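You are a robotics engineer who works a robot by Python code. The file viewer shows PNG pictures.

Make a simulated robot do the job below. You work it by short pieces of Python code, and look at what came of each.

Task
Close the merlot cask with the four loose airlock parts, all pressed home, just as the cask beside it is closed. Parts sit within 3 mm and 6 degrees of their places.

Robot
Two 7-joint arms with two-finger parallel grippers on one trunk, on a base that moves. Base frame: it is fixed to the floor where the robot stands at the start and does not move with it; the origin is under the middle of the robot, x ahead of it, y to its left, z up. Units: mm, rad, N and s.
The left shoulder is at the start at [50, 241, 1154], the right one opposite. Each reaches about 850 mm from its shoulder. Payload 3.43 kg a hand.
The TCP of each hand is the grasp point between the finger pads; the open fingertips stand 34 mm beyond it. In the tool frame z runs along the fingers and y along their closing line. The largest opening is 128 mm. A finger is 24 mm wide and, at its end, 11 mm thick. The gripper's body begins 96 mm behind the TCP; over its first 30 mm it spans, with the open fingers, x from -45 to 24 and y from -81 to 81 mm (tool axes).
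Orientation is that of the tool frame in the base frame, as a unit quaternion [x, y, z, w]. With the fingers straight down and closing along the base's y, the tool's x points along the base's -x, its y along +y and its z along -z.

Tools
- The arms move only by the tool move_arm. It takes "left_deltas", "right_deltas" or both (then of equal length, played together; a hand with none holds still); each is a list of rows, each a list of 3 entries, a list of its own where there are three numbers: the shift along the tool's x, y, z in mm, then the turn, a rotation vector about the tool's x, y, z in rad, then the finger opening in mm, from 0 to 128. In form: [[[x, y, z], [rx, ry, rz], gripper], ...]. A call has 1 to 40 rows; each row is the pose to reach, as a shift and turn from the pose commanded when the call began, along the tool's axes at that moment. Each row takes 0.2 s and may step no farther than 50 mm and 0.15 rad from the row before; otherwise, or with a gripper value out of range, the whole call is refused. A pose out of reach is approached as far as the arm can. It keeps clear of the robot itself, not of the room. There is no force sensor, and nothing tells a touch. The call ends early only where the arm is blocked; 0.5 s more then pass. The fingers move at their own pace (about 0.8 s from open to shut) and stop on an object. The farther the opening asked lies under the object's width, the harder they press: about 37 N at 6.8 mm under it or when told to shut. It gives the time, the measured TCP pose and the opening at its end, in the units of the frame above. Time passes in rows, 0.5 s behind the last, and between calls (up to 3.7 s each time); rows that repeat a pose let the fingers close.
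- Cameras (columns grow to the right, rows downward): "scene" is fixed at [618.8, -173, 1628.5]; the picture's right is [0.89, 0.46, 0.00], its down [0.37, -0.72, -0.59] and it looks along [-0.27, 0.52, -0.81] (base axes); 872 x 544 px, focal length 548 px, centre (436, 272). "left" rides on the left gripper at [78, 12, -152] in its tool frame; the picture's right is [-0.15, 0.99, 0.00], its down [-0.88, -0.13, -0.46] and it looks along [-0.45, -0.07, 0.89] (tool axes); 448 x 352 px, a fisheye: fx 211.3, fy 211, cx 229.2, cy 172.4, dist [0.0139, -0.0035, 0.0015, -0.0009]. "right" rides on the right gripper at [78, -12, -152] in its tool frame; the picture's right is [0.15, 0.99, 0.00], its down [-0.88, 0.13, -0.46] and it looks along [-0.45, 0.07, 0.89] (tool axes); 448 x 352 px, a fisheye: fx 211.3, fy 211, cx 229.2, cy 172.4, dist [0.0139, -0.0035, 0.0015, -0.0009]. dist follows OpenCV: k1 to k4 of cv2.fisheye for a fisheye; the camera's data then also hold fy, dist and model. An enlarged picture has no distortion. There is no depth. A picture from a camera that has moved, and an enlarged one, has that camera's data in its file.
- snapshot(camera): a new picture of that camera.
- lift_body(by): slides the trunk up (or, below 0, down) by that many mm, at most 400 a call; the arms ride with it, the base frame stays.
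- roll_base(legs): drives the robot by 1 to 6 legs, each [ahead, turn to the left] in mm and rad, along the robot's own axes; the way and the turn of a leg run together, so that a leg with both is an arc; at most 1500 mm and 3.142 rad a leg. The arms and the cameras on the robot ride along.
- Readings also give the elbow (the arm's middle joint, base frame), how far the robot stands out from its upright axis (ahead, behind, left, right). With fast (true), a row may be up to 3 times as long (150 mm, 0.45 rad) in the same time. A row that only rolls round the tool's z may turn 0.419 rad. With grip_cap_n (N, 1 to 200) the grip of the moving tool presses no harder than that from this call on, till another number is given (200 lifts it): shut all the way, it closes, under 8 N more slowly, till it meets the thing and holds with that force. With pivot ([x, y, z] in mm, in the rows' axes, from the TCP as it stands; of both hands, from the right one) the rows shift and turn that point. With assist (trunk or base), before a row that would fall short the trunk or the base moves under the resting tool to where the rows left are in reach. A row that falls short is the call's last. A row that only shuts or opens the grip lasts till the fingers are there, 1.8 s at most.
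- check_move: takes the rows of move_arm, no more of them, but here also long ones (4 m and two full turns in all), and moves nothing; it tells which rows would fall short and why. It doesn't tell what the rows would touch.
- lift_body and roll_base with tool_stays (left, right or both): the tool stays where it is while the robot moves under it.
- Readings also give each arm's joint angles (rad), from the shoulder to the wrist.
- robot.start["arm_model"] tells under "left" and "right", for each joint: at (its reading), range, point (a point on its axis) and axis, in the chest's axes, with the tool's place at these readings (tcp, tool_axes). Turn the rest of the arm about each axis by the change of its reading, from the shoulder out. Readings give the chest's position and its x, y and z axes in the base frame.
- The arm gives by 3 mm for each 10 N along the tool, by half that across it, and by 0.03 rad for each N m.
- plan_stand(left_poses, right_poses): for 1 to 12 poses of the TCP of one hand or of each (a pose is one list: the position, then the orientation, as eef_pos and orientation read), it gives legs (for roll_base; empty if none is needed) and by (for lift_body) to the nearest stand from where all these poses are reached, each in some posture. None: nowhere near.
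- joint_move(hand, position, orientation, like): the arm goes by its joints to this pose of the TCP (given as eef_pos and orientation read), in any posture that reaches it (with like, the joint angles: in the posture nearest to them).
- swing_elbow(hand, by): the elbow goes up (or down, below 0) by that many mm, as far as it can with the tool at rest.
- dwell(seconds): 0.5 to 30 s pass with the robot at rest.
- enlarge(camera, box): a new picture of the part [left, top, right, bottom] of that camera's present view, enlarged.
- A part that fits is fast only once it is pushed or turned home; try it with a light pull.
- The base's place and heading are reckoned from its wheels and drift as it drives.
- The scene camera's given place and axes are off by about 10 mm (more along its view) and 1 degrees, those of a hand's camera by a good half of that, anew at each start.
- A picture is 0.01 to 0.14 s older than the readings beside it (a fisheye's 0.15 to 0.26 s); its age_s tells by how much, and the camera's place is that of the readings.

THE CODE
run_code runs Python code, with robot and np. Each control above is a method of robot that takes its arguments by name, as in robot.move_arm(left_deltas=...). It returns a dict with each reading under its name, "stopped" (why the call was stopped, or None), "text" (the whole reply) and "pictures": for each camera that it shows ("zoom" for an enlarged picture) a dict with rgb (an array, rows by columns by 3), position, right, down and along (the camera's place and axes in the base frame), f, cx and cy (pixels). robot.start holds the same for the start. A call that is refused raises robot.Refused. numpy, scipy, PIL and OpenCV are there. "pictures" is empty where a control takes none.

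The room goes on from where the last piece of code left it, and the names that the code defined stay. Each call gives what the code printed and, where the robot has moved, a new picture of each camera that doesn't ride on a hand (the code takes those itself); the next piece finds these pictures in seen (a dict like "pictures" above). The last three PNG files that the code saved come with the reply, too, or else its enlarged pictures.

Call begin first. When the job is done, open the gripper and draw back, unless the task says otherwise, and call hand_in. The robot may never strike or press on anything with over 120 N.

Request:
begin()

```text
The code runs in /workdir/runs/start0.
time: 0.0
left_eef_pos: [314.7, 405.8, 1213.7]
left_orientation: [-0.001, 1.0, 0.0, 0.001]
left_gripper_width: 127.8
left_joint angles: [0.152, 2.25, 0.295, 1.714, 2.337, -1.852, 0.307]
left_elbow: [35.3, 478.3, 1352.8]
right_eef_pos: [303.1, 37.0, 1164.9]
right_orientation: [0.0, 1.0, 0.0, 0.0]
right_gripper_width: 127.9
right_joint angles: [1.944, 0.035, -1.124, 1.62, -1.14, 1.976, -1.381]
right_elbow: [334.3, -232.8, 1277.7]
trunk travel left (down, up): [-325.0, 76.0]
robot x, y, heading: [-0.5, 0.9, -0.004]
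stands out: [399.0, 280.0, 549.0, 302.0]
chest position: [-0.1, 1.4, 1154.1]
chest axes: [[1.0, 0.0, 0.0], [0.0, 1.0, 0.0], [0.0, 0.0, 1.0]]
at 0 s; pictures: scene
```

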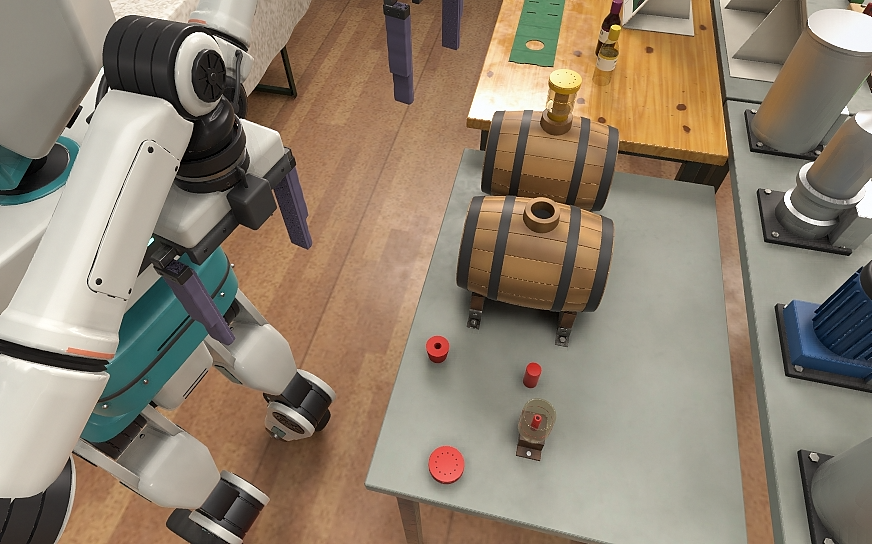

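```python
print(robot.start.keys())
print({k:v for k,v in robot.start['pictures']['scene'].items() if k!='rgb'})
print(robot.start['arm_model'])
from PIL import Image
def sv(p,name):
    Image.fromarray(p['rgb'] if isinstance(p,dict) else p).save(name)
a=robot.enlarge(camera='scene',box=[400,320,600,500]); sv(a['pictures']['zoom'],'a.png')
b=robot.enlarge(camera='scene',box=[510,55,620,150]); sv(b['pictures']['zoom'],'b.png')
c=robot.enlarge(camera='scene',box=[440,170,640,350]); sv(c['pictures']['zoom'],'c.png')
print(a['text']); print({k:v for k,v in a['pictures']['zoom'].items() if k!='rgb'})
```

```text
dict_keys(['stopped', 'text', 'time', 'left_eef_pos', 'left_orientation', 'left_gripper_width', 'left_joint angles', 'left_elbow', 'right_eef_pos', 'right_orientation', 'right_gripper_width', 'right_joint angles', 'right_elbow', 'trunk travel left (down, up)', 'robot x, y, heading', 'stands out', 'chest position', 'chest axes', 'pictures', 'arm_model'])
{'position': array([ 618.8, -173. , 1628.5]), 'right': array([0.889 , 0.4578, 0.    ]), 'down': array([ 0.3705, -0.7194, -0.5876]), 'along': array([-0.269 ,  0.5224, -0.8092]), 'f': 547.7, 'cx': 436.0, 'cy': 272.0, 'age_s': 0.101}
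{'left': {'at': [0.15132, 2.24973, 0.29548, 1.71304, 2.33752, -1.85092, 0.30805], 'range': [[-1.15192, 2.96706], [-0.40143, 2.56563], [-2.56563, 2.56563], [0.03491, 2.51327], [-2.86234, 2.86234], [-2.00713, 2.00713], [-3.00197, 3.00197]], 'point': [[50.0, 176.8, 0.0], [50.0, 241.2, 0.0], [41.2, 313.5, 57.7], [38.9, 478.8, 199.8], [127.5, 465.7, 239.7], [314.3, 406.2, 296.1], [314.3, 406.2, 241.1]], 'axis': [[0.0, -1.0, 0.0], [0.9886, 0.0, 0.1507], [0.0946, -0.7783, -0.6207], [0.4001, 0.6007, -0.6922], [-0.9158, 0.2913, -0.2765], [-0.3032, -0.9529, 0.0], [0.0, 0.0, 1.0]], 'slides': [False, False, False, False, False, False, False], 'tcp': [314.3, 406.2, 60.1], 'tool_axes': [[-1.0, 0.0, 0.0], [0.0, 1.0, 0.0], [0.0, 0.0, -1.0]]}, 'right': {'at': [1.9436, 0.03421, -1.12486, 1.61897, -1.14022, 1.97659, -1.38143], 'range': [[-1.15192, 2.96706], [-0.40143, 2.56563], [-2.56563, 2.56563], [0.03491, 2.51327], [-2.86234, 2.86234], [-2.00713, 2.00713], [-3.00197, 3.00197]], 'point': [[50.0, -176.7, 0.0], [50.0, -241.1, 0.0], [136.6, -244.3, 33.9], [336.0, -233.7, 121.1], [337.8, -146.9, 166.7], [302.6, 37.1, 247.3], [302.6, 37.1, 192.3]], 'axis': [[0.0, -1.0, 0.0], [0.3642, 0.0, -0.9313], [0.9308, -0.0343, 0.364], [-0.3423, -0.4311, 0.8348], [-0.1729, 0.9023, 0.395], [-0.9821, -0.1882, 0.0], [-0.0001, 0.0003, -1.0]], 'slides': [False, False, False, False, False, False, False], 'tcp': [302.6, 37.2, 11.3], 'tool_axes': [[-1.0, 0.0001, 0.0001], [0.0001, 1.0, 0.0003], [-0.0001, 0.0003, -1.0]]}}
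3.02 times; it has an f, cx and cy of its own
{'position': array([ 618.8, -173. , 1628.5]), 'right': array([0.889 , 0.4578, 0.    ]), 'down': array([ 0.3705, -0.7194, -0.5876]), 'along': array([-0.269 ,  0.5224, -0.8092]), 'f': 1655.4, 'cx': 242.6, 'cy': -145.1, 'age_s': 0.101}
at 0 s; pictures: a.png, b.png, c.png
```

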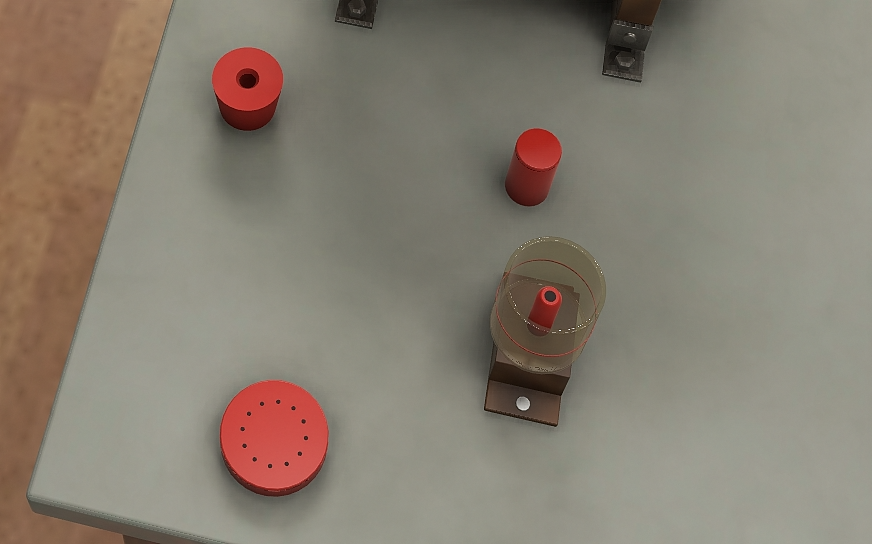

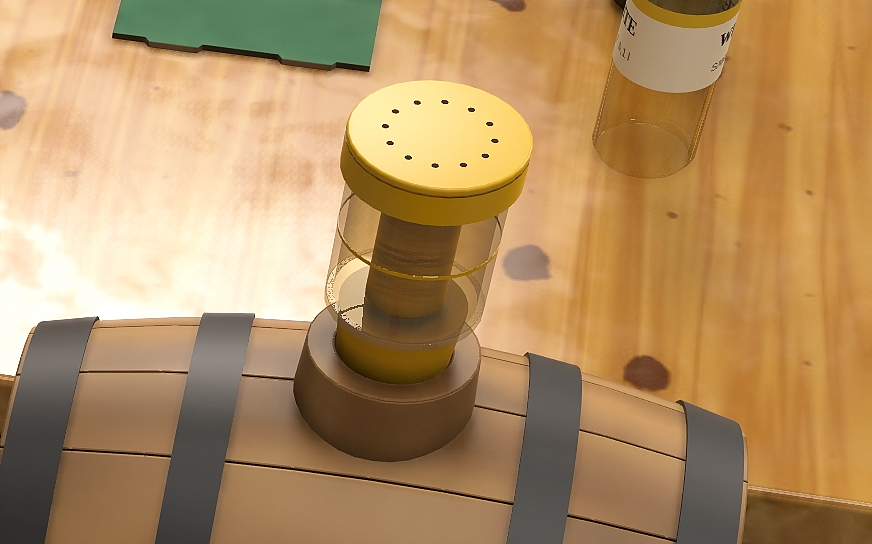

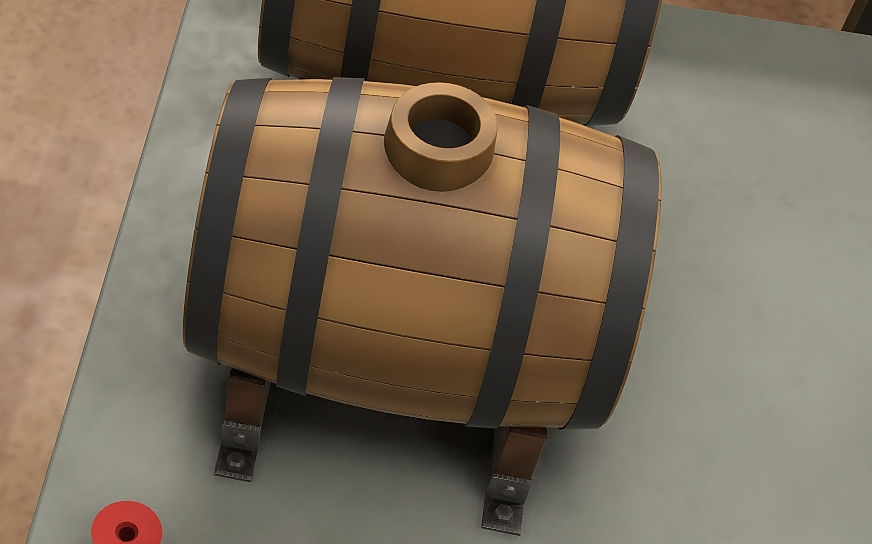

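```python
a=robot.enlarge(camera='scene',box=[490,385,590,470]); sv(a['pictures']['zoom'],'a.png')
l=robot.snapshot(camera='left'); r=robot.snapshot(camera='right')
sv(l['pictures']['left'],'b.png'); sv(r['pictures']['right'],'c.png')
print({k:v for k,v in r['pictures']['right'].items() if k!='rgb'})
print(r['text'])
```

```text
{'position': array([ 226.4,   27.1, 1317.4]), 'right': array([-1.455e-01,  9.893e-01, -2.000e-04]), 'down': array([0.8807, 0.1296, 0.4556]), 'along': array([ 0.4508,  0.0661, -0.8902]), 'f': 211.3, 'cx': 229.2, 'cy': 172.4, 'fy': 211.0, 'dist': array([ 0.0139, -0.0035,  0.0015, -0.0009]), 'model': 'fisheye', 'age_s': 0.204}
taken
at 0 s; pictures: a.png, b.png, c.png
```

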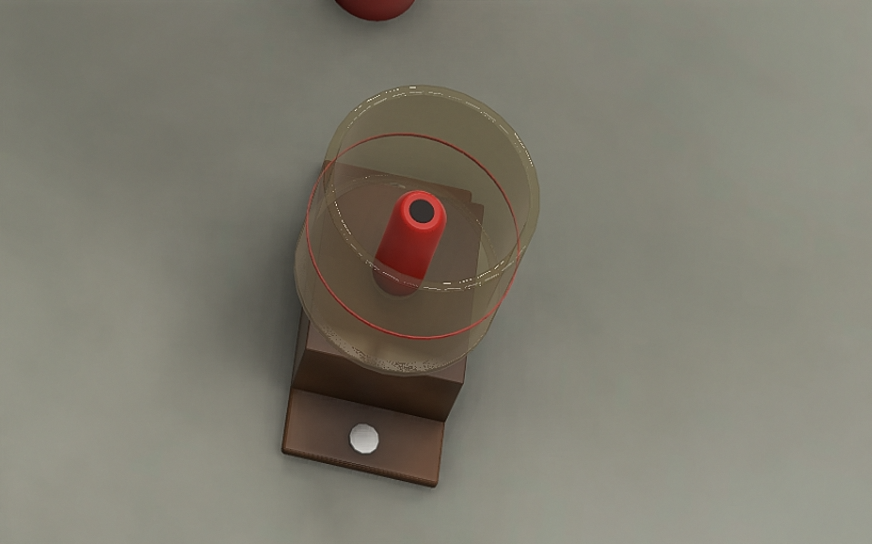

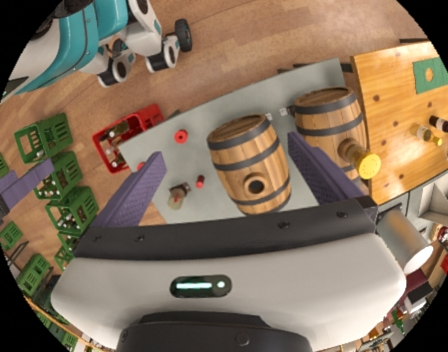

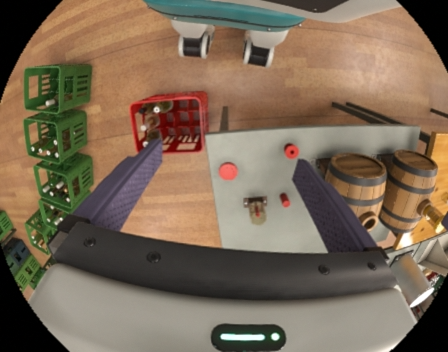

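```python
import cv2
from scipy.spatial.transform import Rotation as Rot
np.set_printoptions(precision=2,suppress=True)
def ray(p,u,v):
    if p.get('model')=='fisheye':
        K=np.array([[p['f'],0,p['cx']],[0,p['fy'],p['cy']],[0,0,1.]])
        x,y=cv2.fisheye.undistortPoints(np.array([[[u,v]]],float),K,np.array(p['dist'],float)).ravel()
    else:
        x=(u-p['cx'])/p['f']; y=(v-p['cy'])/p.get('fy',p['f'])
    d=x*np.array(p['right'])+y*np.array(p['down'])+np.array(p['along'])
    return np.array(p['position'],float),d/np.linalg.norm(d)
def proj(p,X):
    X=np.atleast_2d(X)-p['position']
    c=np.stack([X@p['right'],X@p['down'],X@p['along']],1)
    if p.get('model')=='fisheye':
        r=np.hypot(c[:,0],c[:,1]); th=np.arctan2(r,c[:,2]); k=p['dist']
        td=th*(1+k[0]*th**2+k[1]*th**4+k[2]*th**6+k[3]*th**8)
        return np.stack([p['cx']+p['f']*td*c[:,0]/r,p['cy']+p['fy']*td*c[:,1]/r],1)
    return np.stack([p['cx']+p['f']*c[:,0]/c[:,2],p['cy']+p.get('fy',p['f'])*c[:,1]/c[:,2]],1)
def tri(rs):
    A=np.zeros((3,3));b=np.zeros(3)
    for o,d in rs:
        M=np.eye(3)-np.outer(d,d);A+=M;b+=M@o
    X=np.linalg.solve(A,b)
    return X,np.array([np.linalg.norm(np.cross(X-o,d)) for o,d in rs])
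def onz(p,u,v,z):
    o,d=ray(p,u,v); return o+d*(z-o[2])/d[2]
S0=robot.start['pictures']['scene'];L0=l['pictures']['left'];R0=r['pictures']['right']
print('bung',tri([ray(S0,437.5,346),ray(L0,180.5,136.5),ray(R0,292,151.5)]))
print('lid',tri([ray(S0,446.5,463.5),ray(R0,228,171)]))
print('cup',tri([ray(S0,533.5,369),ray(L0,199.5,185),ray(R0,286.5,204)]))
print('tube',tri([ray(S0,537.5,418),ray(L0,177,200),ray(R0,258,214)]))
print('hole',tri([ray(S0,542.5,210),ray(L0,256,186),ray(R0,370,223)]))
print('ref lid',tri([ray(S0,565.5,79),ray(L0,370,166)]))
print('corner',tri([ray(S0,366,484),ray(R0,206,134)]))
a=robot.enlarge(camera='right',box=[200,120,330,240]); sv(a['pictures']['zoom'],'a.png')
a=robot.enlarge(camera='left',box=[200,90,400,230]); sv(a['pictures']['zoom'],'b.png')
print({k:v for k,v in a['pictures']['zoom'].items() if k!='rgb'},a['pictures']['zoom']['rgb'].shape)
```

```text
bung (array([407.66, 241.17, 760.87]), array([2.01, 6.46, 6.8 ]))
lid (array([511.82,  67.41, 747.53]), array([2.42, 2.42]))
cup (array([576.53, 267.78, 778.11]), array([2.59, 8.6 , 8.41]))
tube (array([614.09, 181.46, 795.04]), array([3.73, 8.73, 9.4 ]))
hole (array([493.51, 442.2 , 963.7 ]), array([4.23, 8.49, 5.61]))
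ref lid (array([ 433.19,  677.38, 1042.54]), array([6.27, 6.27]))
corner (array([410.76, -13.05, 728.77]), array([1.07, 1.07]))
{'position': array([ 237.2,  417.1, 1366.5]), 'right': array([ 0.15,  0.99, -0.  ]), 'down': array([ 0.88, -0.13,  0.46]), 'along': array([ 0.45, -0.07, -0.89]), 'f': 356.4, 'cx': 51.9, 'cy': 255.0, 'age_s': 0.209} (448, 448, 3)
at 0 s; pictures: a.png, b.png
```

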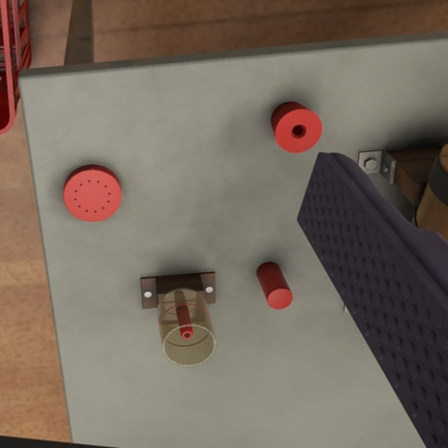

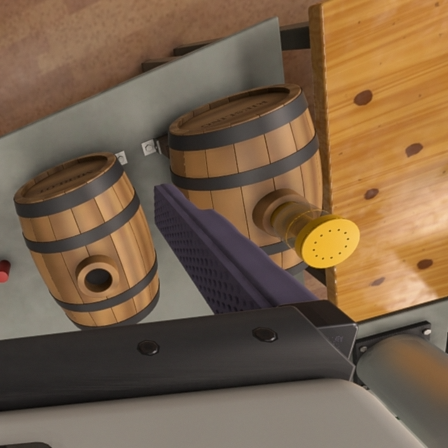

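```python
ST={'r':robot.start}
def meas(h,r=None):
    r=r or ST['r']; return np.array(r[h+'_eef_pos'],float),Rot.from_quat(r[h+'_orientation'])
CMD={h:meas(h) for h in('left','right')}
GR={'left':128.,'right':128.}
RD=Rot.from_quat([0,1,0,0])
def ori(yaw=0,tx=0,ty=0):
    # yaw about base z, tilts about base x,y (deg)
    return Rot.from_euler('xy',[tx,ty],degrees=True)*Rot.from_euler('z',yaw,degrees=True)*RD
def rows_to(h,P,R,g,step,astep,hold=0):
    p0,R0_=CMD[h]
    d=R0_.inv().apply(np.array(P,float)-p0); w=(R0_.inv()*R).as_rotvec()
    n=int(max(1,np.ceil(np.linalg.norm(d)/step),np.ceil(np.linalg.norm(w)/astep)))
    rows=[[(d*(i/n)).tolist(),(w*(i/n)).tolist(),float(g)] for i in range(1,n+1)]
    return rows+[rows[-1]]*hold
def go(h,P=None,R=None,g=None,step=30,astep=0.1,hold=1,quiet=False,**kw):
    if P is None:P=CMD[h][0]
    if R is None:R=CMD[h][1]
    if g is None:g=GR[h]
    rows=rows_to(h,P,R,g,step,astep,hold)
    assert len(rows)<=40,len(rows)
    r=robot.move_arm(**{h+'_deltas':rows},**kw)
    ST['r']=r; GR[h]=g; CMD[h]=(np.array(P,float),R)
    p,Rm=meas(h)
    e=p-CMD[h][0]; ea=(Rm*R.inv()).as_rotvec()
    if not quiet or r['stopped'] or np.linalg.norm(e)>3: print(h,'at',p,'err',e,'aerr(deg)',np.degrees(ea),'w',r[h+'_gripper_width'],'stopped',r['stopped'])
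    if r['stopped']: print(r['text']); raise RuntimeError('stopped')
    return r
def chk(h,P,R):
    r=robot.check_move(**{h+'_deltas':rows_to(h,P,R,GR[h],60,0.3)}); print(r['text']); return r
r=go('right',[300,-150,1150]); print(r['text'])
chk('left',[480,200,1050],ori(0))
```

```text
right at [ 300.2 -150.9 1149.6] err [ 0.2 -0.9 -0.4] aerr(deg) [0.11 0.   0.  ] w 127.9 stopped None
time: 2.0
left_eef_pos: [314.7, 406.2, 1213.6]
left_orientation: [-0.001, 1.0, 0.0, 0.001]
left_gripper_width: 127.8
left_joint angles: [0.152, 2.25, 0.295, 1.712, 2.337, -1.852, 0.307]
left_elbow: [38.7, 477.4, 1354.0]
right_eef_pos: [300.2, -150.9, 1149.6]
right_orientation: [0.0, 1.0, 0.001, 0.0]
right_gripper_width: 127.9
right_joint angles: [2.152, 0.726, -1.377, 2.042, -0.895, 1.848, -1.684]
right_elbow: [252.9, -433.3, 1291.4]
right joints allow a turn about the tool's z of: [5.236, -1.396]
trunk travel left (down, up): [-325.0, 76.0]
robot x, y, heading: [-0.5, 0.9, -0.004]
stands out: [359.0, 280.0, 550.0, 495.0]
chest position: [-0.1, 1.7, 1154.0]
chest axes: [[1.0, 0.0001, 0.0], [-0.0001, 1.0, -0.0003], [0.0, 0.0003, 1.0]]
every row is in reach
at 2 s; pictures: scene
```

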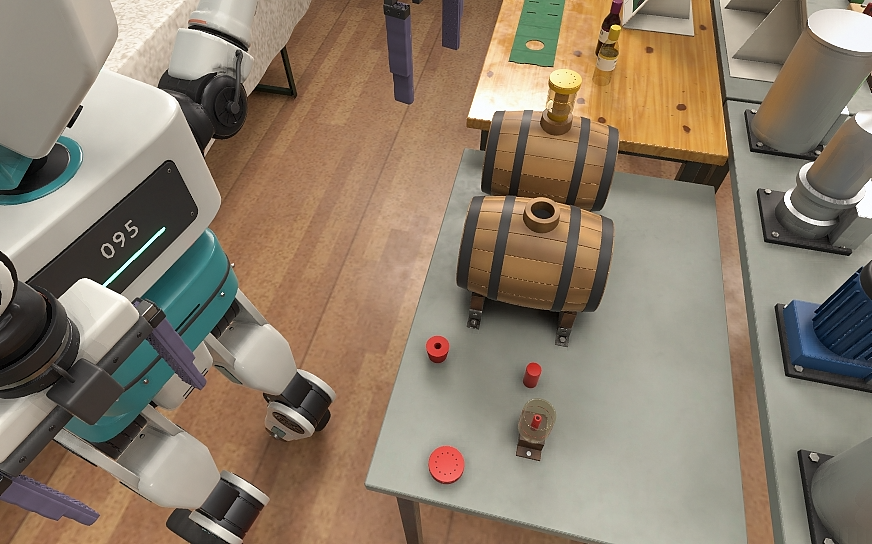

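```python
r=go('left',[480,200,1080],ori(0))
r=go('left',[500,170,930],ori(0)); print(r['text'])
def snap(h):
    return robot.snapshot(camera=h)['pictures'][h]
def zoom(h,box):
    return robot.enlarge(camera=h,box=[int(round(x)) for x in box])['pictures']['zoom']
p=snap('left'); sv(cv2.resize(p['rgb'],None,fx=2,fy=2,interpolation=cv2.INTER_CUBIC),'a.png')
```

```text
left at [ 477.8  200.2 1079.7] err [-2.2  0.2 -0.3] aerr(deg) [0.   0.   0.11] w 127.8 stopped None
left at [495.5 175.3 955.1] err [-4.5  5.3 25.1] aerr(deg) [ 0.   -0.11  0.11] w 127.8 stopped None
time: 6.1
left_eef_pos: [495.5, 175.3, 955.1]
left_orientation: [-0.001, 1.0, 0.0, 0.001]
left_gripper_width: 127.8
left_joint angles: [-1.157, 2.564, 1.098, 1.611, 1.915, -1.335, 0.909]
left_elbow: [299.6, 398.4, 1252.0]
left hand out of reach, approached as far as the arm can: row 6 (row 6: joint 1, 2 at its end (1 is at the shoulder); short by 25.0 mm and 0.0 rad)
right_eef_pos: [300.2, -150.7, 1150.0]
right_orientation: [0.0, 1.0, 0.0, 0.0]
right_gripper_width: 127.9
right_joint angles: [2.154, 0.723, -1.377, 2.039, -0.894, 1.85, -1.682]
right_elbow: [253.0, -430.5, 1291.3]
left joints allow a turn about the tool's z of: [3.84, -2.094]
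trunk travel left (down, up): [-325.0, 76.0]
robot x, y, heading: [-0.5, 0.9, -0.004]
stands out: [543.0, 280.0, 468.0, 495.0]
chest position: [-0.4, 1.0, 1153.2]
chest axes: [[1.0, 0.0, 0.0001], [0.0, 1.0, -0.0001], [-0.0001, 0.0001, 1.0]]
at 6 s; pictures: scene, a.png
```

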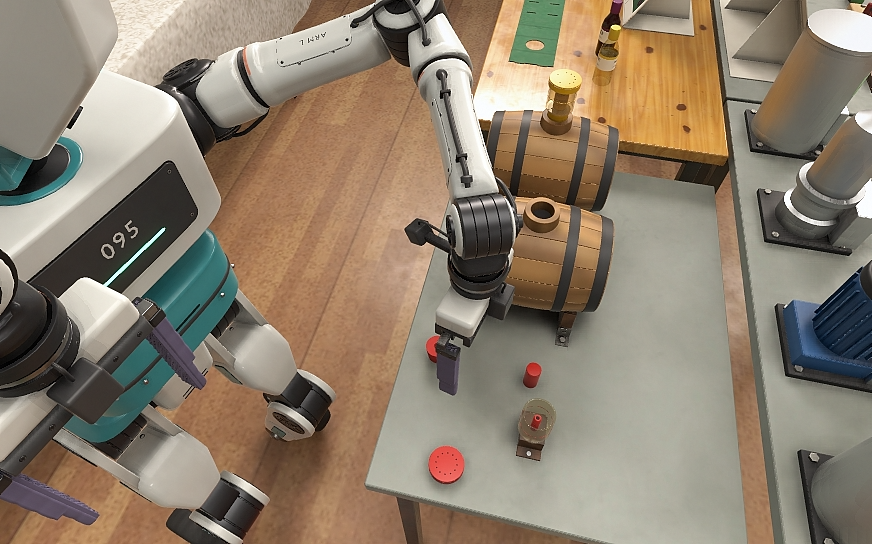

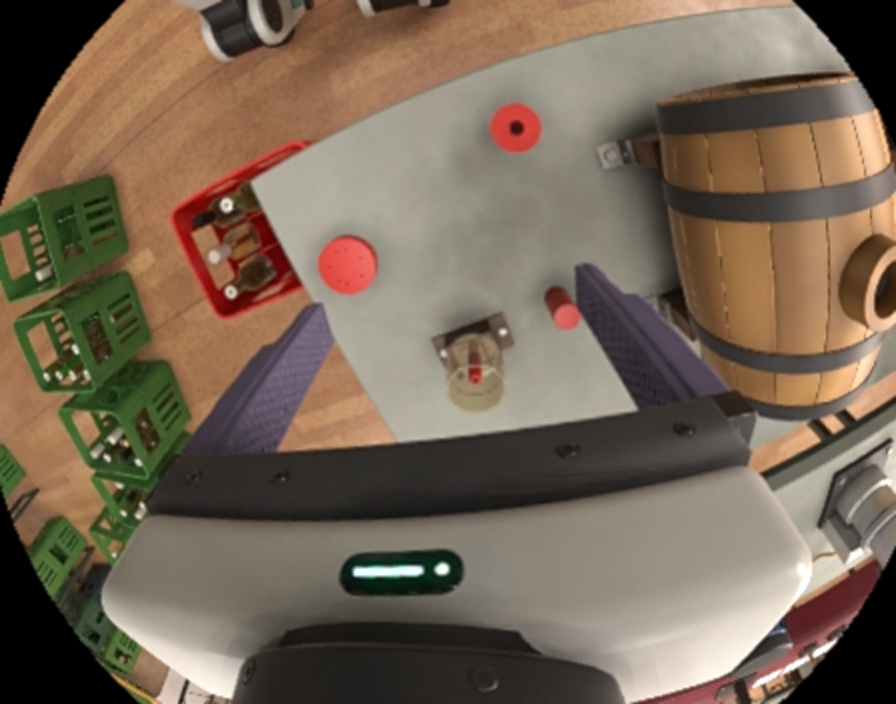

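```python
from scipy.optimize import least_squares
AM=robot.start['arm_model']
def fk(h,q,chest=None):
    m=AM[h]; P=np.array(m['tcp'],float); R=Rot.from_matrix(np.array(m['tool_axes']).T)
    el=np.array(m['point'][3],float)
    for i in range(6,-1,-1):
        a=np.array(m['axis'][i],float);a/=np.linalg.norm(a);c=np.array(m['point'][i],float)
        Q=Rot.from_rotvec(a*(q[i]-m['at'][i])); P=Q.apply(P-c)+c; R=Q*R
        if i<3: el=Q.apply(el-c)+c
    c=np.array(ST['r']['chest position']) if chest is None else np.array(chest)
    return P+c,R,el+c
print(fk('left',ST['r']['left_joint angles']))
def ik(h,P,R,q0,chest=None,w=0.5):
    rg=np.array(AM[h]['range']); mid=rg.mean(1); hw=(rg[:,1]-rg[:,0])/2
    def f(q):
        p,r_,_=fk(h,q,chest); return np.r_[p-P,300*(r_*R.inv()).as_rotvec(),w*((q-mid)/hw)**3]
    s=least_squares(f,np.clip(q0,rg[:,0]+1e-3,rg[:,1]-1e-3),bounds=(rg[:,0],rg[:,1]))
    return s.x,np.linalg.norm(s.fun[:6]),np.min(np.minimum(s.x-rg[:,0],rg[:,1]-s.x))
rng=np.random.default_rng(0)
rg=np.array(AM['left']['range'])
for P in ([500,170,930],[493,442,1100]):
    out=[]
    for k in range(14):
        q,e,m=ik('left',np.array(P),ori(0),rng.uniform(rg[:,0],rg[:,1]))
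        if e<1 and not any(np.linalg.norm(q-o)<.3 for o in out): out.append(q); print(P,q,round(m,2),fk('left',q)[2])
```

```text
(array([494.54, 176.86, 953.31]), Rotation.from_matrix(array([[-1.,  0., -0.],
                            [ 0.,  1.,  0.],
                            [ 0.,  0., -1.]])), array([ 299.96,  396.55, 1253.18]))
[500, 170, 930] [ 1.74  0.61 -1.77  1.59 -1.44  1.47 -2.18] 0.54 [ 312.2   403.19 1193.43]
[500, 170, 930] [ 1.7   0.61 -1.72  1.59  1.68 -1.5   0.96] 0.51 [ 312.63  404.33 1185.25]
[493, 442, 1100] [ 2.17 -0.18  1.92  1.24  0.94  1.58  2.18] 0.22 [ 307.46  205.81 1322.56]
[493, 442, 1100] [ 2.14  0.99 -1.86  1.24  1.8  -1.85  0.24] 0.16 [ 209.59  490.88 1248.38]
[493, 442, 1100] [-0.68  2.28  0.69  1.24  2.11 -1.63  0.15] 0.28 [ 194.86  468.93 1308.08]
at 6 s; pictures: none, as the robot has not moved
```

```python
CMD['left']=(meas('left')[0],ori(0))
r=go('left',[470,200,1100],ori(0))
r=go('left',[330,330,1200],ori(0)); print(r['left_joint angles'])
P=np.array([380,300,1130.])
q,e,m=ik('left',P,ori(0),np.array([1.7,0.61,-1.72,1.59,1.68,-1.5,0.96]));print(q,e,m)
def jm(h,P,R,like=None):
    kw={} if like is None else dict(like=[float(x) for x in like])
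    r=robot.joint_move(hand=h,position=[float(x) for x in P],orientation=R.as_quat().tolist(),**kw)
    ST['r']=r; CMD[h]=(np.array(P,float),R); print(r['text']); return r
try:
    jm('left',P,ori(0),q)
except robot.Refused as ex: print(ex)
```

```text
left at [ 469.3  200.4 1099.5] err [-0.7  0.4 -0.5] aerr(deg) [-0.11 -0.11  0.11] w 127.8 stopped None
left at [ 329.1  331.1 1199. ] err [-0.9  1.1 -1. ] aerr(deg) [ 0.   -0.11  0.11] w 127.8 stopped None
[-0.239, 2.124, 0.866, 1.82, 2.279, -1.913, 0.689]
[ 2.3   1.06 -1.77  1.87  2.05 -1.88  0.85] 0.0009447455833867214 0.1266098060004206
time: 15.1
left_eef_pos: [380.4, 300.4, 1129.9]
left_orientation: [-0.001, 1.0, -0.001, -0.002]
left_gripper_width: 127.8
left_joint angles: [2.321, 1.047, -1.801, 1.859, 2.056, -1.873, 0.843]
left_elbow: [176.5, 501.0, 1267.8]
right_eef_pos: [300.3, -150.8, 1150.0]
right_orientation: [0.0, 1.0, 0.0, 0.0]
right_gripper_width: 127.9
right_joint angles: [2.166, 0.726, -1.395, 2.042, -0.892, 1.838, -1.689]
right_elbow: [249.7, -432.6, 1295.2]
trunk travel left (down, up): [-325.0, 76.0]
robot x, y, heading: [-0.5, 0.9, -0.004]
stands out: [429.0, 280.0, 567.0, 495.0]
chest position: [-0.1, -0.5, 1154.7]
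chest axes: [[1.0, 0.0, -0.0001], [0.0, 1.0, 0.0], [0.0001, 0.0, 1.0]]
at 15 s; pictures: scene
```

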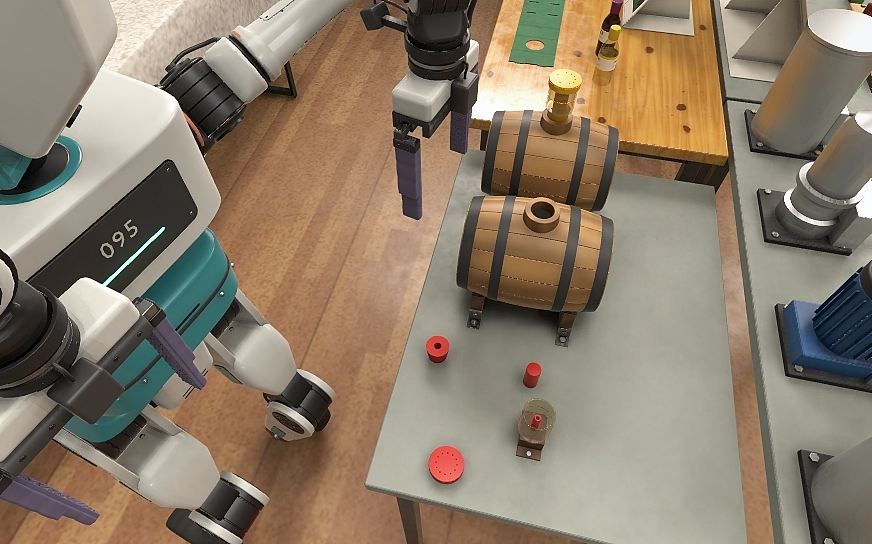

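```python
r=go('left',[480,180,1080],ori(0))
r=go('left',[510,160,900],ori(0)); print(r['left_joint angles'])
FE={'lid':np.array([511.8,67.4,745]),'bung':np.array([407.7,241.2,760]),'cup':np.array([576.5,267.8,775]),'tube':np.array([614,181.5,795])}
def zat(h,X,half=35,p=None):
    p=p or snap(h); u,v=proj(p,X)[0]; H,W=p['rgb'].shape[:2]
    u=np.clip(u,half,W-half); v=np.clip(v,half,H-half)
    return zoom(h,[u-half,v-half,u+half,v+half])
def tile(ims,n=2):
    ims=[i['rgb'] if isinstance(i,dict) else i for i in ims]
    H=max(i.shape[0] for i in ims);W=max(i.shape[1] for i in ims)
    out=np.zeros((H*int(np.ceil(len(ims)/n)),W*n,3),np.uint8)
    for k,i in enumerate(ims): out[k//n*H:k//n*H+i.shape[0],k%n*W:k%n*W+i.shape[1]]=i
    return out
p=snap('left'); Z={k:zat('left',X,35,p) for k,X in FE.items()}
sv(tile(list(Z.values())),'a.png')
for k in Z: print({a:b for a,b in Z[k].items() if a!='rgb'})
```

```text
left at [ 479.9  179.6 1079.9] err [-0.1 -0.4 -0.1] aerr(deg) [-0.11  0.23  0.11] w 127.8 stopped None
left at [510.  159.6 897.9] err [ 0.  -0.4 -2.1] aerr(deg) [-0.11  0.23  0.11] w 127.8 stopped None
[1.812, 0.522, -1.984, 1.525, 1.805, -1.299, 0.927]
{'position': array([ 432.7,  169.8, 1052.6]), 'right': array([ 0.15,  0.99, -0.  ]), 'down': array([ 0.88, -0.13,  0.45]), 'along': array([ 0.45, -0.07, -0.89]), 'f': 1178.4, 'cx': 577.8, 'cy': 449.6, 'age_s': 0.212}
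{'position': array([ 432.7,  169.8, 1052.6]), 'right': array([ 0.15,  0.99, -0.  ]), 'down': array([ 0.88, -0.13,  0.45]), 'along': array([ 0.45, -0.07, -0.89]), 'f': 822.6, 'cx': -29.0, 'cy': 809.1, 'age_s': 0.212}
{'position': array([ 432.7,  169.8, 1052.6]), 'right': array([ 0.15,  0.99, -0.  ]), 'down': array([ 0.88, -0.13,  0.45]), 'along': array([ 0.45, -0.07, -0.89]), 'f': 1143.6, 'cx': -235.0, 'cy': 269.4, 'age_s': 0.212}
{'position': array([ 432.7,  169.8, 1052.6]), 'right': array([ 0.15,  0.99, -0.  ]), 'down': array([ 0.88, -0.13,  0.45]), 'along': array([ 0.45, -0.07, -0.89]), 'f': 1278.8, 'cx': 57.9, 'cy': 39.5, 'age_s': 0.212}
at 19 s; pictures: scene, a.png
```

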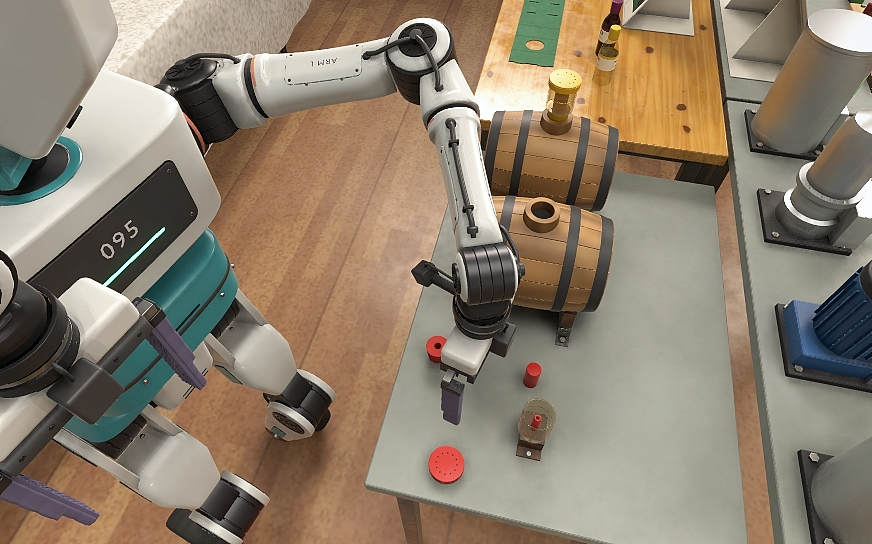

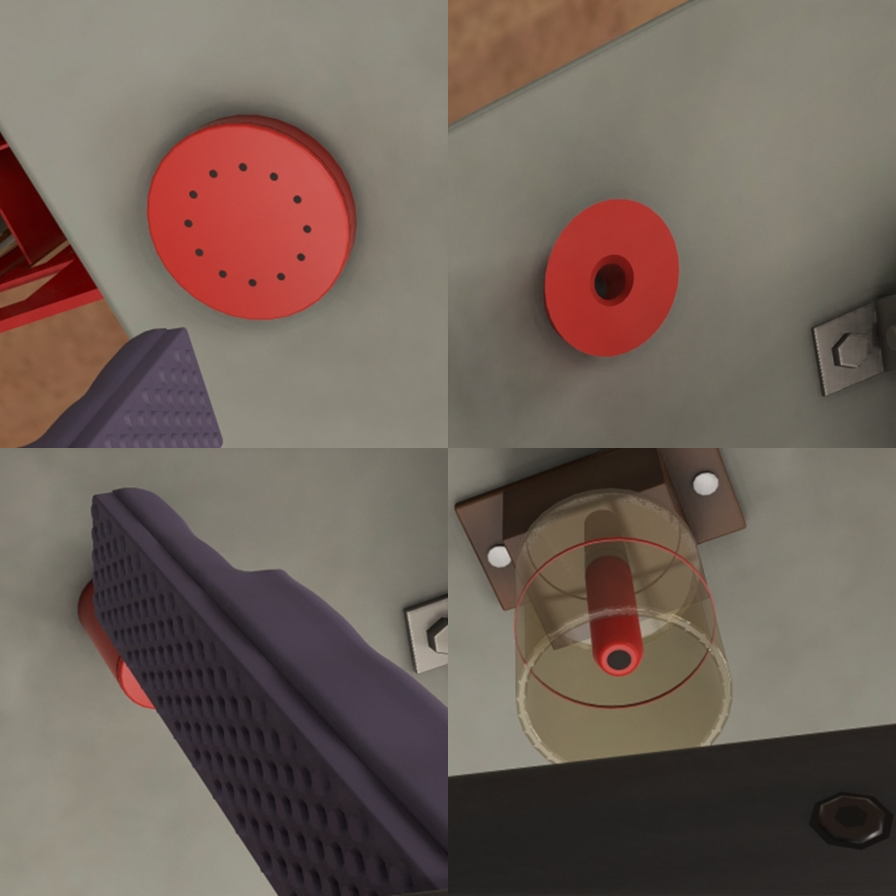

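```python
DATA=[]
def collect(h='left',keys=None,half=35):
    r=robot.dwell(seconds=0.5); ST['r']=r
    s=robot.snapshot(camera=h); p=s['pictures'][h]
    d=dict(h=h,pose=meas(h,r),full=p,Z={})
    for k in keys or FE:
        u,v=proj(p,FE[k])[0]
        if 25<u<423 and 25<v<260: d['Z'][k]=zat(h,FE[k],half,p)
    DATA.append(d); return d
collect()
poses=[([540,110,900],ori(0)),([560,200,910],ori(0)),([520,150,910],ori(45)),([520,150,920],ori(90)),([520,150,920],ori(-45)),([520,130,920],ori(-90)),([520,150,920],ori(-45))]
for P,R in poses:
    go('left',P,R,astep=0.14); collect(); print(ST['r']['left_joint angles'])
sv(tile([cv2.resize(z['rgb'],(224,224)) for d in DATA for z in d['Z'].values()],8),'a.png')
```

```text
left at [538.5 109.2 899. ] err [-1.5 -0.8 -1. ] aerr(deg) [0.   0.23 0.11] w 127.8 stopped None
[1.772, 0.337, -1.962, 1.312, 1.848, -1.316, 0.904]
left at [559.8 201.6 909.3] err [-0.2  1.6 -0.7] aerr(deg) [-0.23  0.23  0.11] w 127.8 stopped None
[1.787, 0.51, -1.974, 1.285, 1.845, -1.349, 0.707]
left at [520.6 149.7 910.7] err [ 0.6 -0.3  0.7] aerr(deg) [0.11 0.04 0.03] w 127.8 stopped None
[1.862, 0.463, -2.037, 1.466, 1.878, -1.283, 1.684]
left at [520.1 149.8 919.6] err [ 0.1 -0.2 -0.4] aerr(deg) [0.   0.16 0.  ] w 127.8 stopped None
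[1.902, 0.452, -2.075, 1.468, 1.922, -1.267, 2.456]
left at [519.8 150.3 919.8] err [-0.2  0.3 -0.2] aerr(deg) [-0.11  0.04 -0.18] w 127.8 stopped None
[1.796, 0.499, -1.904, 1.471, 1.798, -1.374, 0.131]
left at [519.1 129.7 920.2] err [-0.9 -0.3  0.2] aerr(deg) [ 0.   -0.16 -0.  ] w 127.8 stopped None
[1.765, 0.457, -1.845, 1.454, 1.766, -1.408, -0.613]
left at [519.8 151.5 920.2] err [-0.2  1.5  0.2] aerr(deg) [ 0.12 -0.3  -0.03] w 127.8 stopped None
[1.801, 0.501, -1.901, 1.478, 1.791, -1.377, 0.134]
at 36 s; pictures: scene, a.png
```

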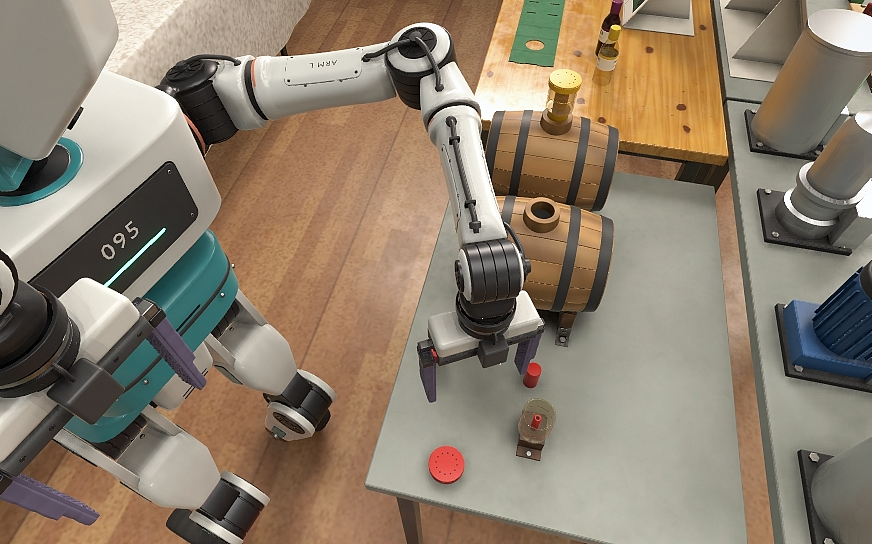

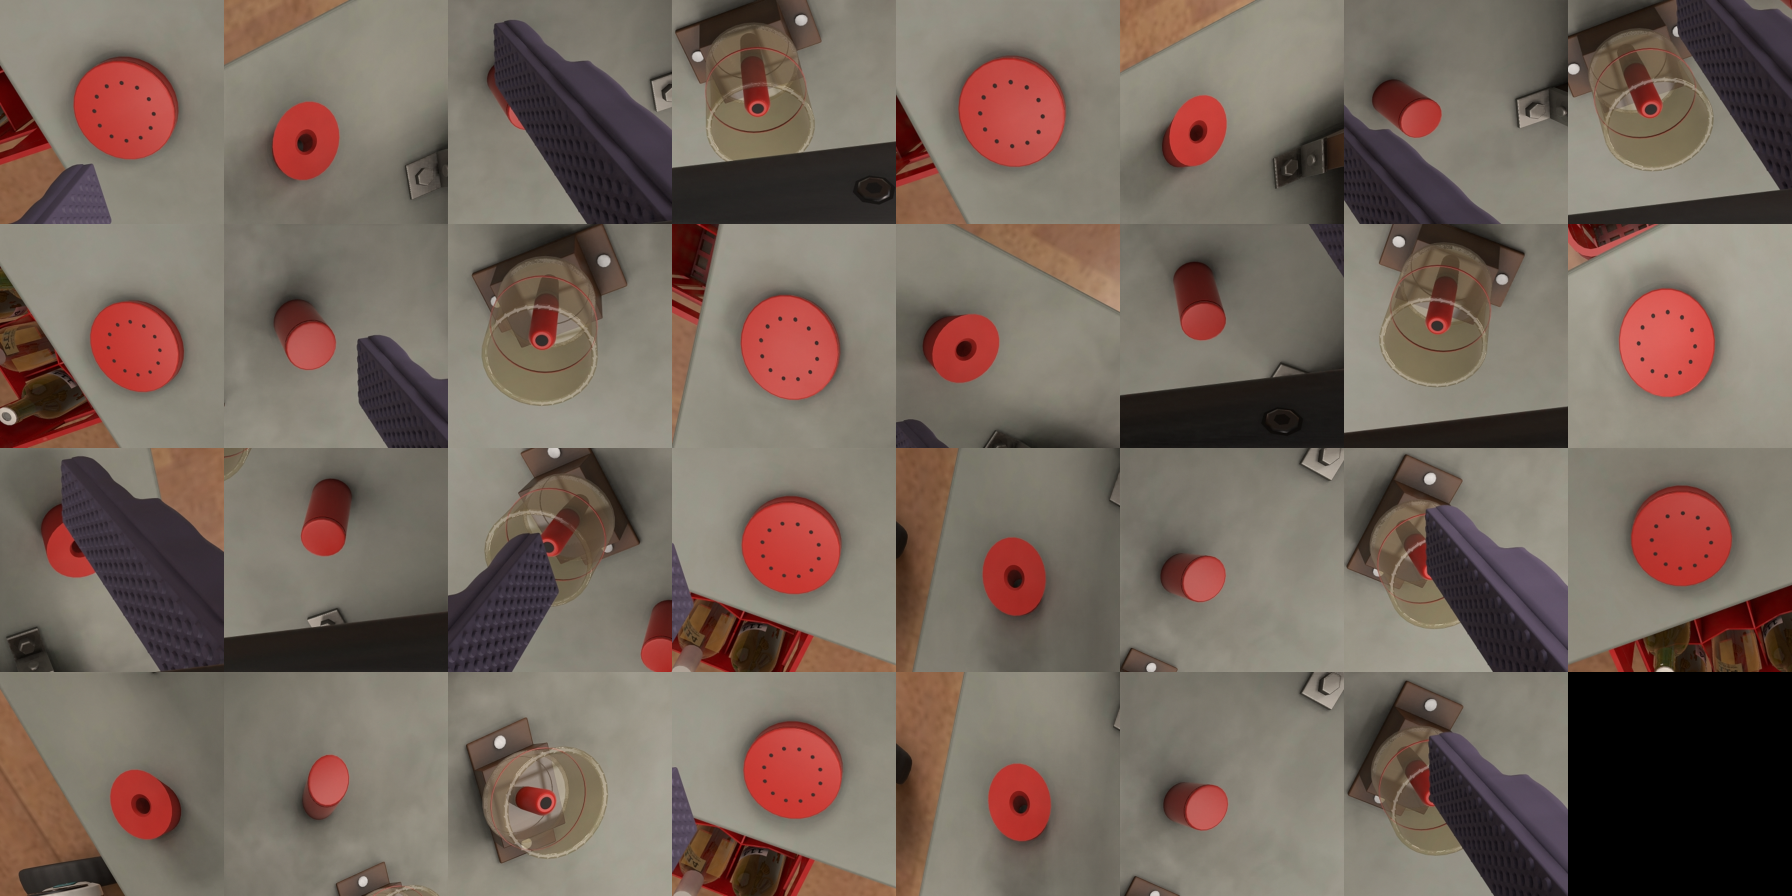

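```python
poses=[([520,130,920],ori(0,0,0)),([500,130,900],ori(0,0,-25)),([500,130,920],ori(0,0,22)),([520,120,910],ori(0,25,0)),([520,110,920],ori(0,-22,0)),([520,90,850],ori(0)),([520,130,920],ori(0))]
for P,R in poses:
    rr=robot.check_move(left_deltas=rows_to('left',P,R,128,30,0.14))
    if 'every row is in reach' not in rr['text']: print('skip',P,rr['text']); continue
    go('left',P,R,astep=0.14); collect(); print(ST['r']['left_joint angles'])
sv(tile([cv2.resize(z['rgb'],(224,224)) for d in DATA[8:] for z in d['Z'].values()],8),'a.png')
```

```text
left at [519.5 129.6 919.3] err [-0.5 -0.4 -0.7] aerr(deg) [-0.11 -0.23  0.23] w 127.8 stopped None
[1.827, 0.442, -1.946, 1.459, 1.834, -1.337, 0.942]
left at [501.2 130.2 900. ] err [1.2 0.2 0. ] aerr(deg) [-0.22  0.18 -0.05] w 127.8 stopped None
[1.915, 0.553, -2.112, 1.97, 1.239, -1.068, 1.525]
left at [499.7 131.  920.5] err [-0.3  1.   0.5] aerr(deg) [-0.11  0.15  0.02] w 127.8 stopped None
[1.712, 0.272, -1.934, 1.033, 2.105, -1.663, 0.693]
left at [519.9 119.9 910.3] err [-0.1 -0.1  0.3] aerr(deg) [0.18 0.   0.  ] w 127.8 stopped None
[1.827, 0.072, -2.121, 1.229, 1.789, -1.56, 1.04]
left at [518.9 109.9 920.5] err [-1.1 -0.1  0.5] aerr(deg) [ 0.1  -0.27 -0.18] w 127.8 stopped None
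[1.712, 0.63, -1.836, 1.511, 1.97, -1.115, 0.764]
left at [519.6  89.8 849.1] err [-0.4 -0.2 -0.9] aerr(deg) [ 0.   -0.11  0.  ] w 127.8 stopped None
[1.693, 0.302, -2.007, 1.363, 1.777, -1.206, 1.0]
left at [521.1 128.9 919. ] err [ 1.1 -1.1 -1. ] aerr(deg) [ 0.   -0.23  0.  ] w 127.8 stopped None
[1.824, 0.431, -1.969, 1.456, 1.84, -1.316, 0.944]
at 49 s; pictures: scene, a.png
```

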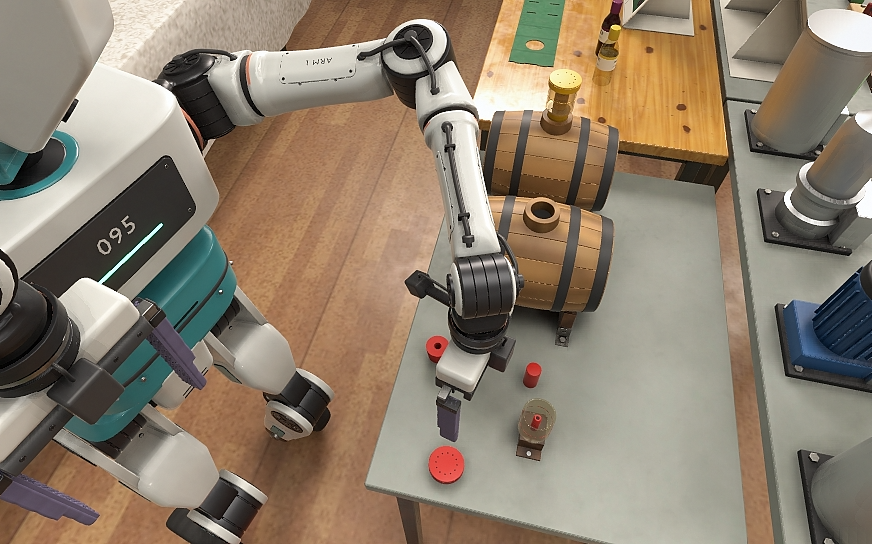

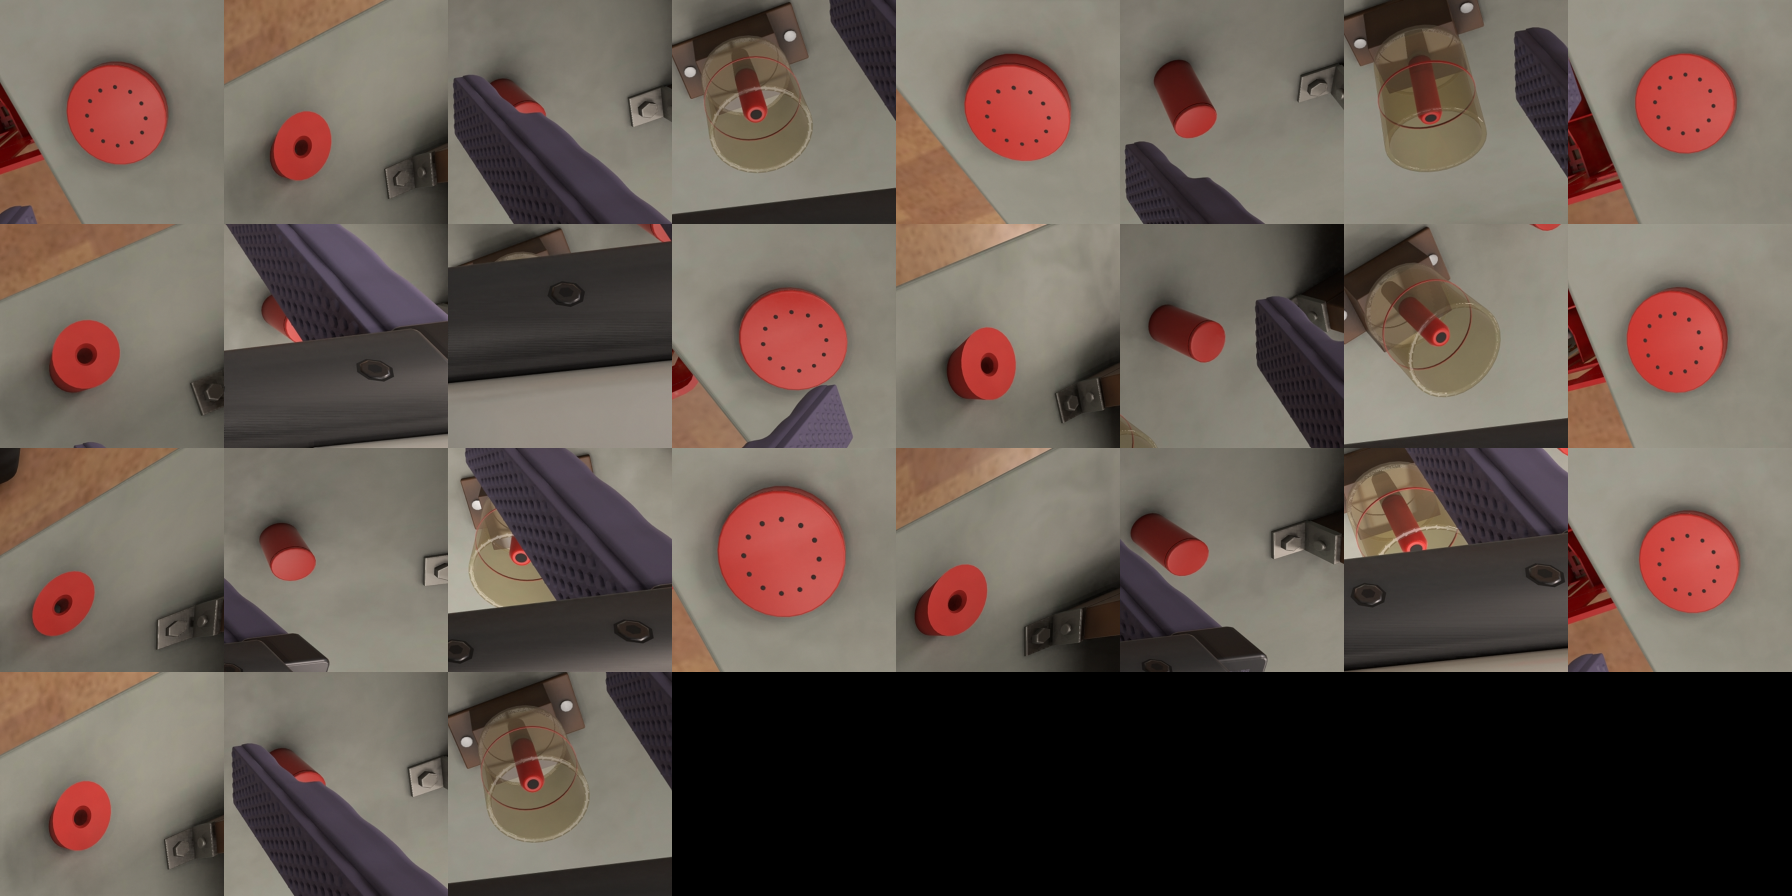

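```python
from scipy import ndimage as ndi
def redm(im):
    im=im.astype(float); return (im[...,0]>1.55*im[...,1])&(im[...,0]>1.55*im[...,2])&(im[...,0]>110)
def holes(im,m=None):
    m=redm(im) if m is None else m
    lab,n=ndi.label(~m); out=[]
    for i,sl in enumerate(ndi.find_objects(lab),1):
        if sl[0].start==0 or sl[1].start==0 or sl[0].stop==m.shape[0] or sl[1].stop==m.shape[1]: continue
        yy,xx=np.nonzero(lab==i); 
        if len(xx)>=8 and im[yy,xx].mean()<110: out.append((xx.mean(),yy.mean(),len(xx),lab==i))
    return out
OBS=[]
for i,d in enumerate(DATA):
    for k,z in d['Z'].items():
        hs=holes(z['rgb'])
        if k=='lid':
            hs=[h for h in hs if 15<h[2]<150 and np.hypot(h[0]-235,h[1]-225)<110]
            if len(hs)==12: OBS.append((i,k,z,np.array([h[:2] for h in hs])))
            else: print('lid',i,len(hs))
        elif k in('bung','tube'):
            hs=[h for h in hs if (600<h[2]<3000 if k=='bung' else 200<h[2]<800)]
            if len(hs)==1:
                c=max(cv2.findContours(hs[0][3].astype(np.uint8),cv2.RETR_EXTERNAL,cv2.CHAIN_APPROX_NONE)[0],key=len)[:,0].astype(float)
                OBS.append((i,k,z,c[np.linspace(0,len(c)-1,12).astype(int)]))
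print([(o[0],o[1]) for o in OBS])
def corr(p,c):
    B=np.stack([p['right'],p['down'],p['along']],1)
    U,_,Vt=np.linalg.svd(B);B=U@Vt
    B2=B@Rot.from_rotvec(c[3:6]).as_matrix(); q=dict(p)
    q['position']=np.array(p['position'])+B@c[:3]; q['right'],q['down'],q['along']=B2.T
    return q
def rays(p,uv):
    uv=np.atleast_2d(uv).astype(float)+PO
    d=np.outer((uv[:,0]-p['cx'])/p['f'],p['right'])+np.outer((uv[:,1]-p['cy'])/p['f'],p['down'])+p['along']
    return np.array(p['position']),d
def onzs(p,uv,z):
    o,d=rays(p,uv); return o+d*((z-o[2])/d[:,2])[:,None]
PO=0.5
keys=['lid','bung','tube']
def res(x):
    out=[]
    for i,k,z,uv in OBS:
        j=keys.index(k);cx,cy,cz,rr=x[6+4*j:10+4*j]
        X=onzs(corr(z,x[:6]),uv,cz); out.append(np.hypot(X[:,0]-cx,X[:,1]-cy)-rr)
    return np.concatenate(out)
x0=np.r_[np.zeros(6),FE['lid'],16,FE['bung'],7,FE['tube'],3]
s=least_squares(res,x0,x_scale=[1,1,1,.003,.003,.003]+[1]*12,loss='soft_l1',f_scale=.4)
print(s.x[:3],np.degrees(s.x[3:6]),s.x[6:].reshape(3,4),np.std(res(s.x)))
CAL={'left':s.x[:6]}
for (i,k,z,uv) in OBS:
    j=keys.index(k);X=onzs(corr(z,s.x[:6]),uv,s.x[8+4*j]); A=np.c_[2*X[:,:2],np.ones(len(X))]; c=np.linalg.lstsq(A,(X[:,:2]**2).sum(1),rcond=None)[0]
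    print(i,k,c[:2]-s.x[6+4*j:8+4*j],round(np.sqrt(c[2]+c[0]**2+c[1]**2),2))
```

```text
[(0, 'lid'), (0, 'bung'), (0, 'tube'), (1, 'lid'), (1, 'bung'), (1, 'tube'), (2, 'lid'), (2, 'tube'), (3, 'lid'), (3, 'bung'), (3, 'tube'), (4, 'lid'), (5, 'lid'), (5, 'bung'), (6, 'lid'), (6, 'bung'), (6, 'tube'), (7, 'lid'), (7, 'bung'), (8, 'lid'), (8, 'bung'), (8, 'tube'), (9, 'lid'), (9, 'tube'), (10, 'lid'), (10, 'bung'), (11, 'lid'), (11, 'bung'), (11, 'tube'), (12, 'lid'), (12, 'bung'), (12, 'tube'), (13, 'lid'), (13, 'bung'), (14, 'lid'), (14, 'bung'), (14, 'tube')]
[  7.86   5.72 -10.64] [-0.2  -0.62  0.03] [[515.9   66.95 735.59  16.93]
 [413.97 240.24 754.31   5.56]
 [620.29 175.88 799.71   2.86]] 0.8501629984591619
0 lid [-0.49 -0.7 ] 17.01
0 bung [-0.89  0.08] 5.4
0 tube [-0.31 -0.34] 2.79
1 lid [-1.97  0.24] 16.92
1 bung [-1.83  0.24] 5.16
1 tube [-2.01  0.4 ] 2.82
2 lid [ 0.06 -0.05] 16.9
2 tube [-0.23  0.12] 2.85
3 lid [-0.15  0.09] 16.97
3 bung [-0.03  0.32] 5.67
3 tube [-0.31  0.16] 2.81
4 lid [-0.16  0.03] 16.94
5 lid [-0.95 -0.4 ] 16.95
5 bung [-1.42  0.14] 5.83
6 lid [0.25 0.61] 16.88
6 bung [-0.45  0.36] 5.35
6 tube [ 0.36 -0.12] 2.79
7 lid [0.36 0.05] 16.87
7 bung [ 1.05 -0.12] 5.3
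8 lid [ 1.16 -1.69] 16.97
8 bung [ 1.22 -1.23] 5.39
8 tube [ 1.09 -1.56] 2.82
9 lid [-0.15 -0.05] 16.93
9 tube [-0.06 -0.04] 2.77
10 lid [-0.24  0.5 ] 16.93
10 bung [-0.45  0.51] 5.45
11 lid [ 1.04 -0.02] 16.92
11 bung [ 0.75 -0.33] 5.36
11 tube [0.44 0.09] 2.74
12 lid [2.   0.13] 16.97
12 bung [2.14 1.08] 5.61
12 tube [2.22 0.09] 2.71
13 lid [-0.39 -0.22] 16.89
13 bung [-0.12 -0.55] 5.67
14 lid [0.53 0.51] 16.88
14 bung [ 0.85 -0.15] 5.11
14 tube [-0.05  0.38] 2.82
at 49 s; pictures: none, as the robot has not moved
```

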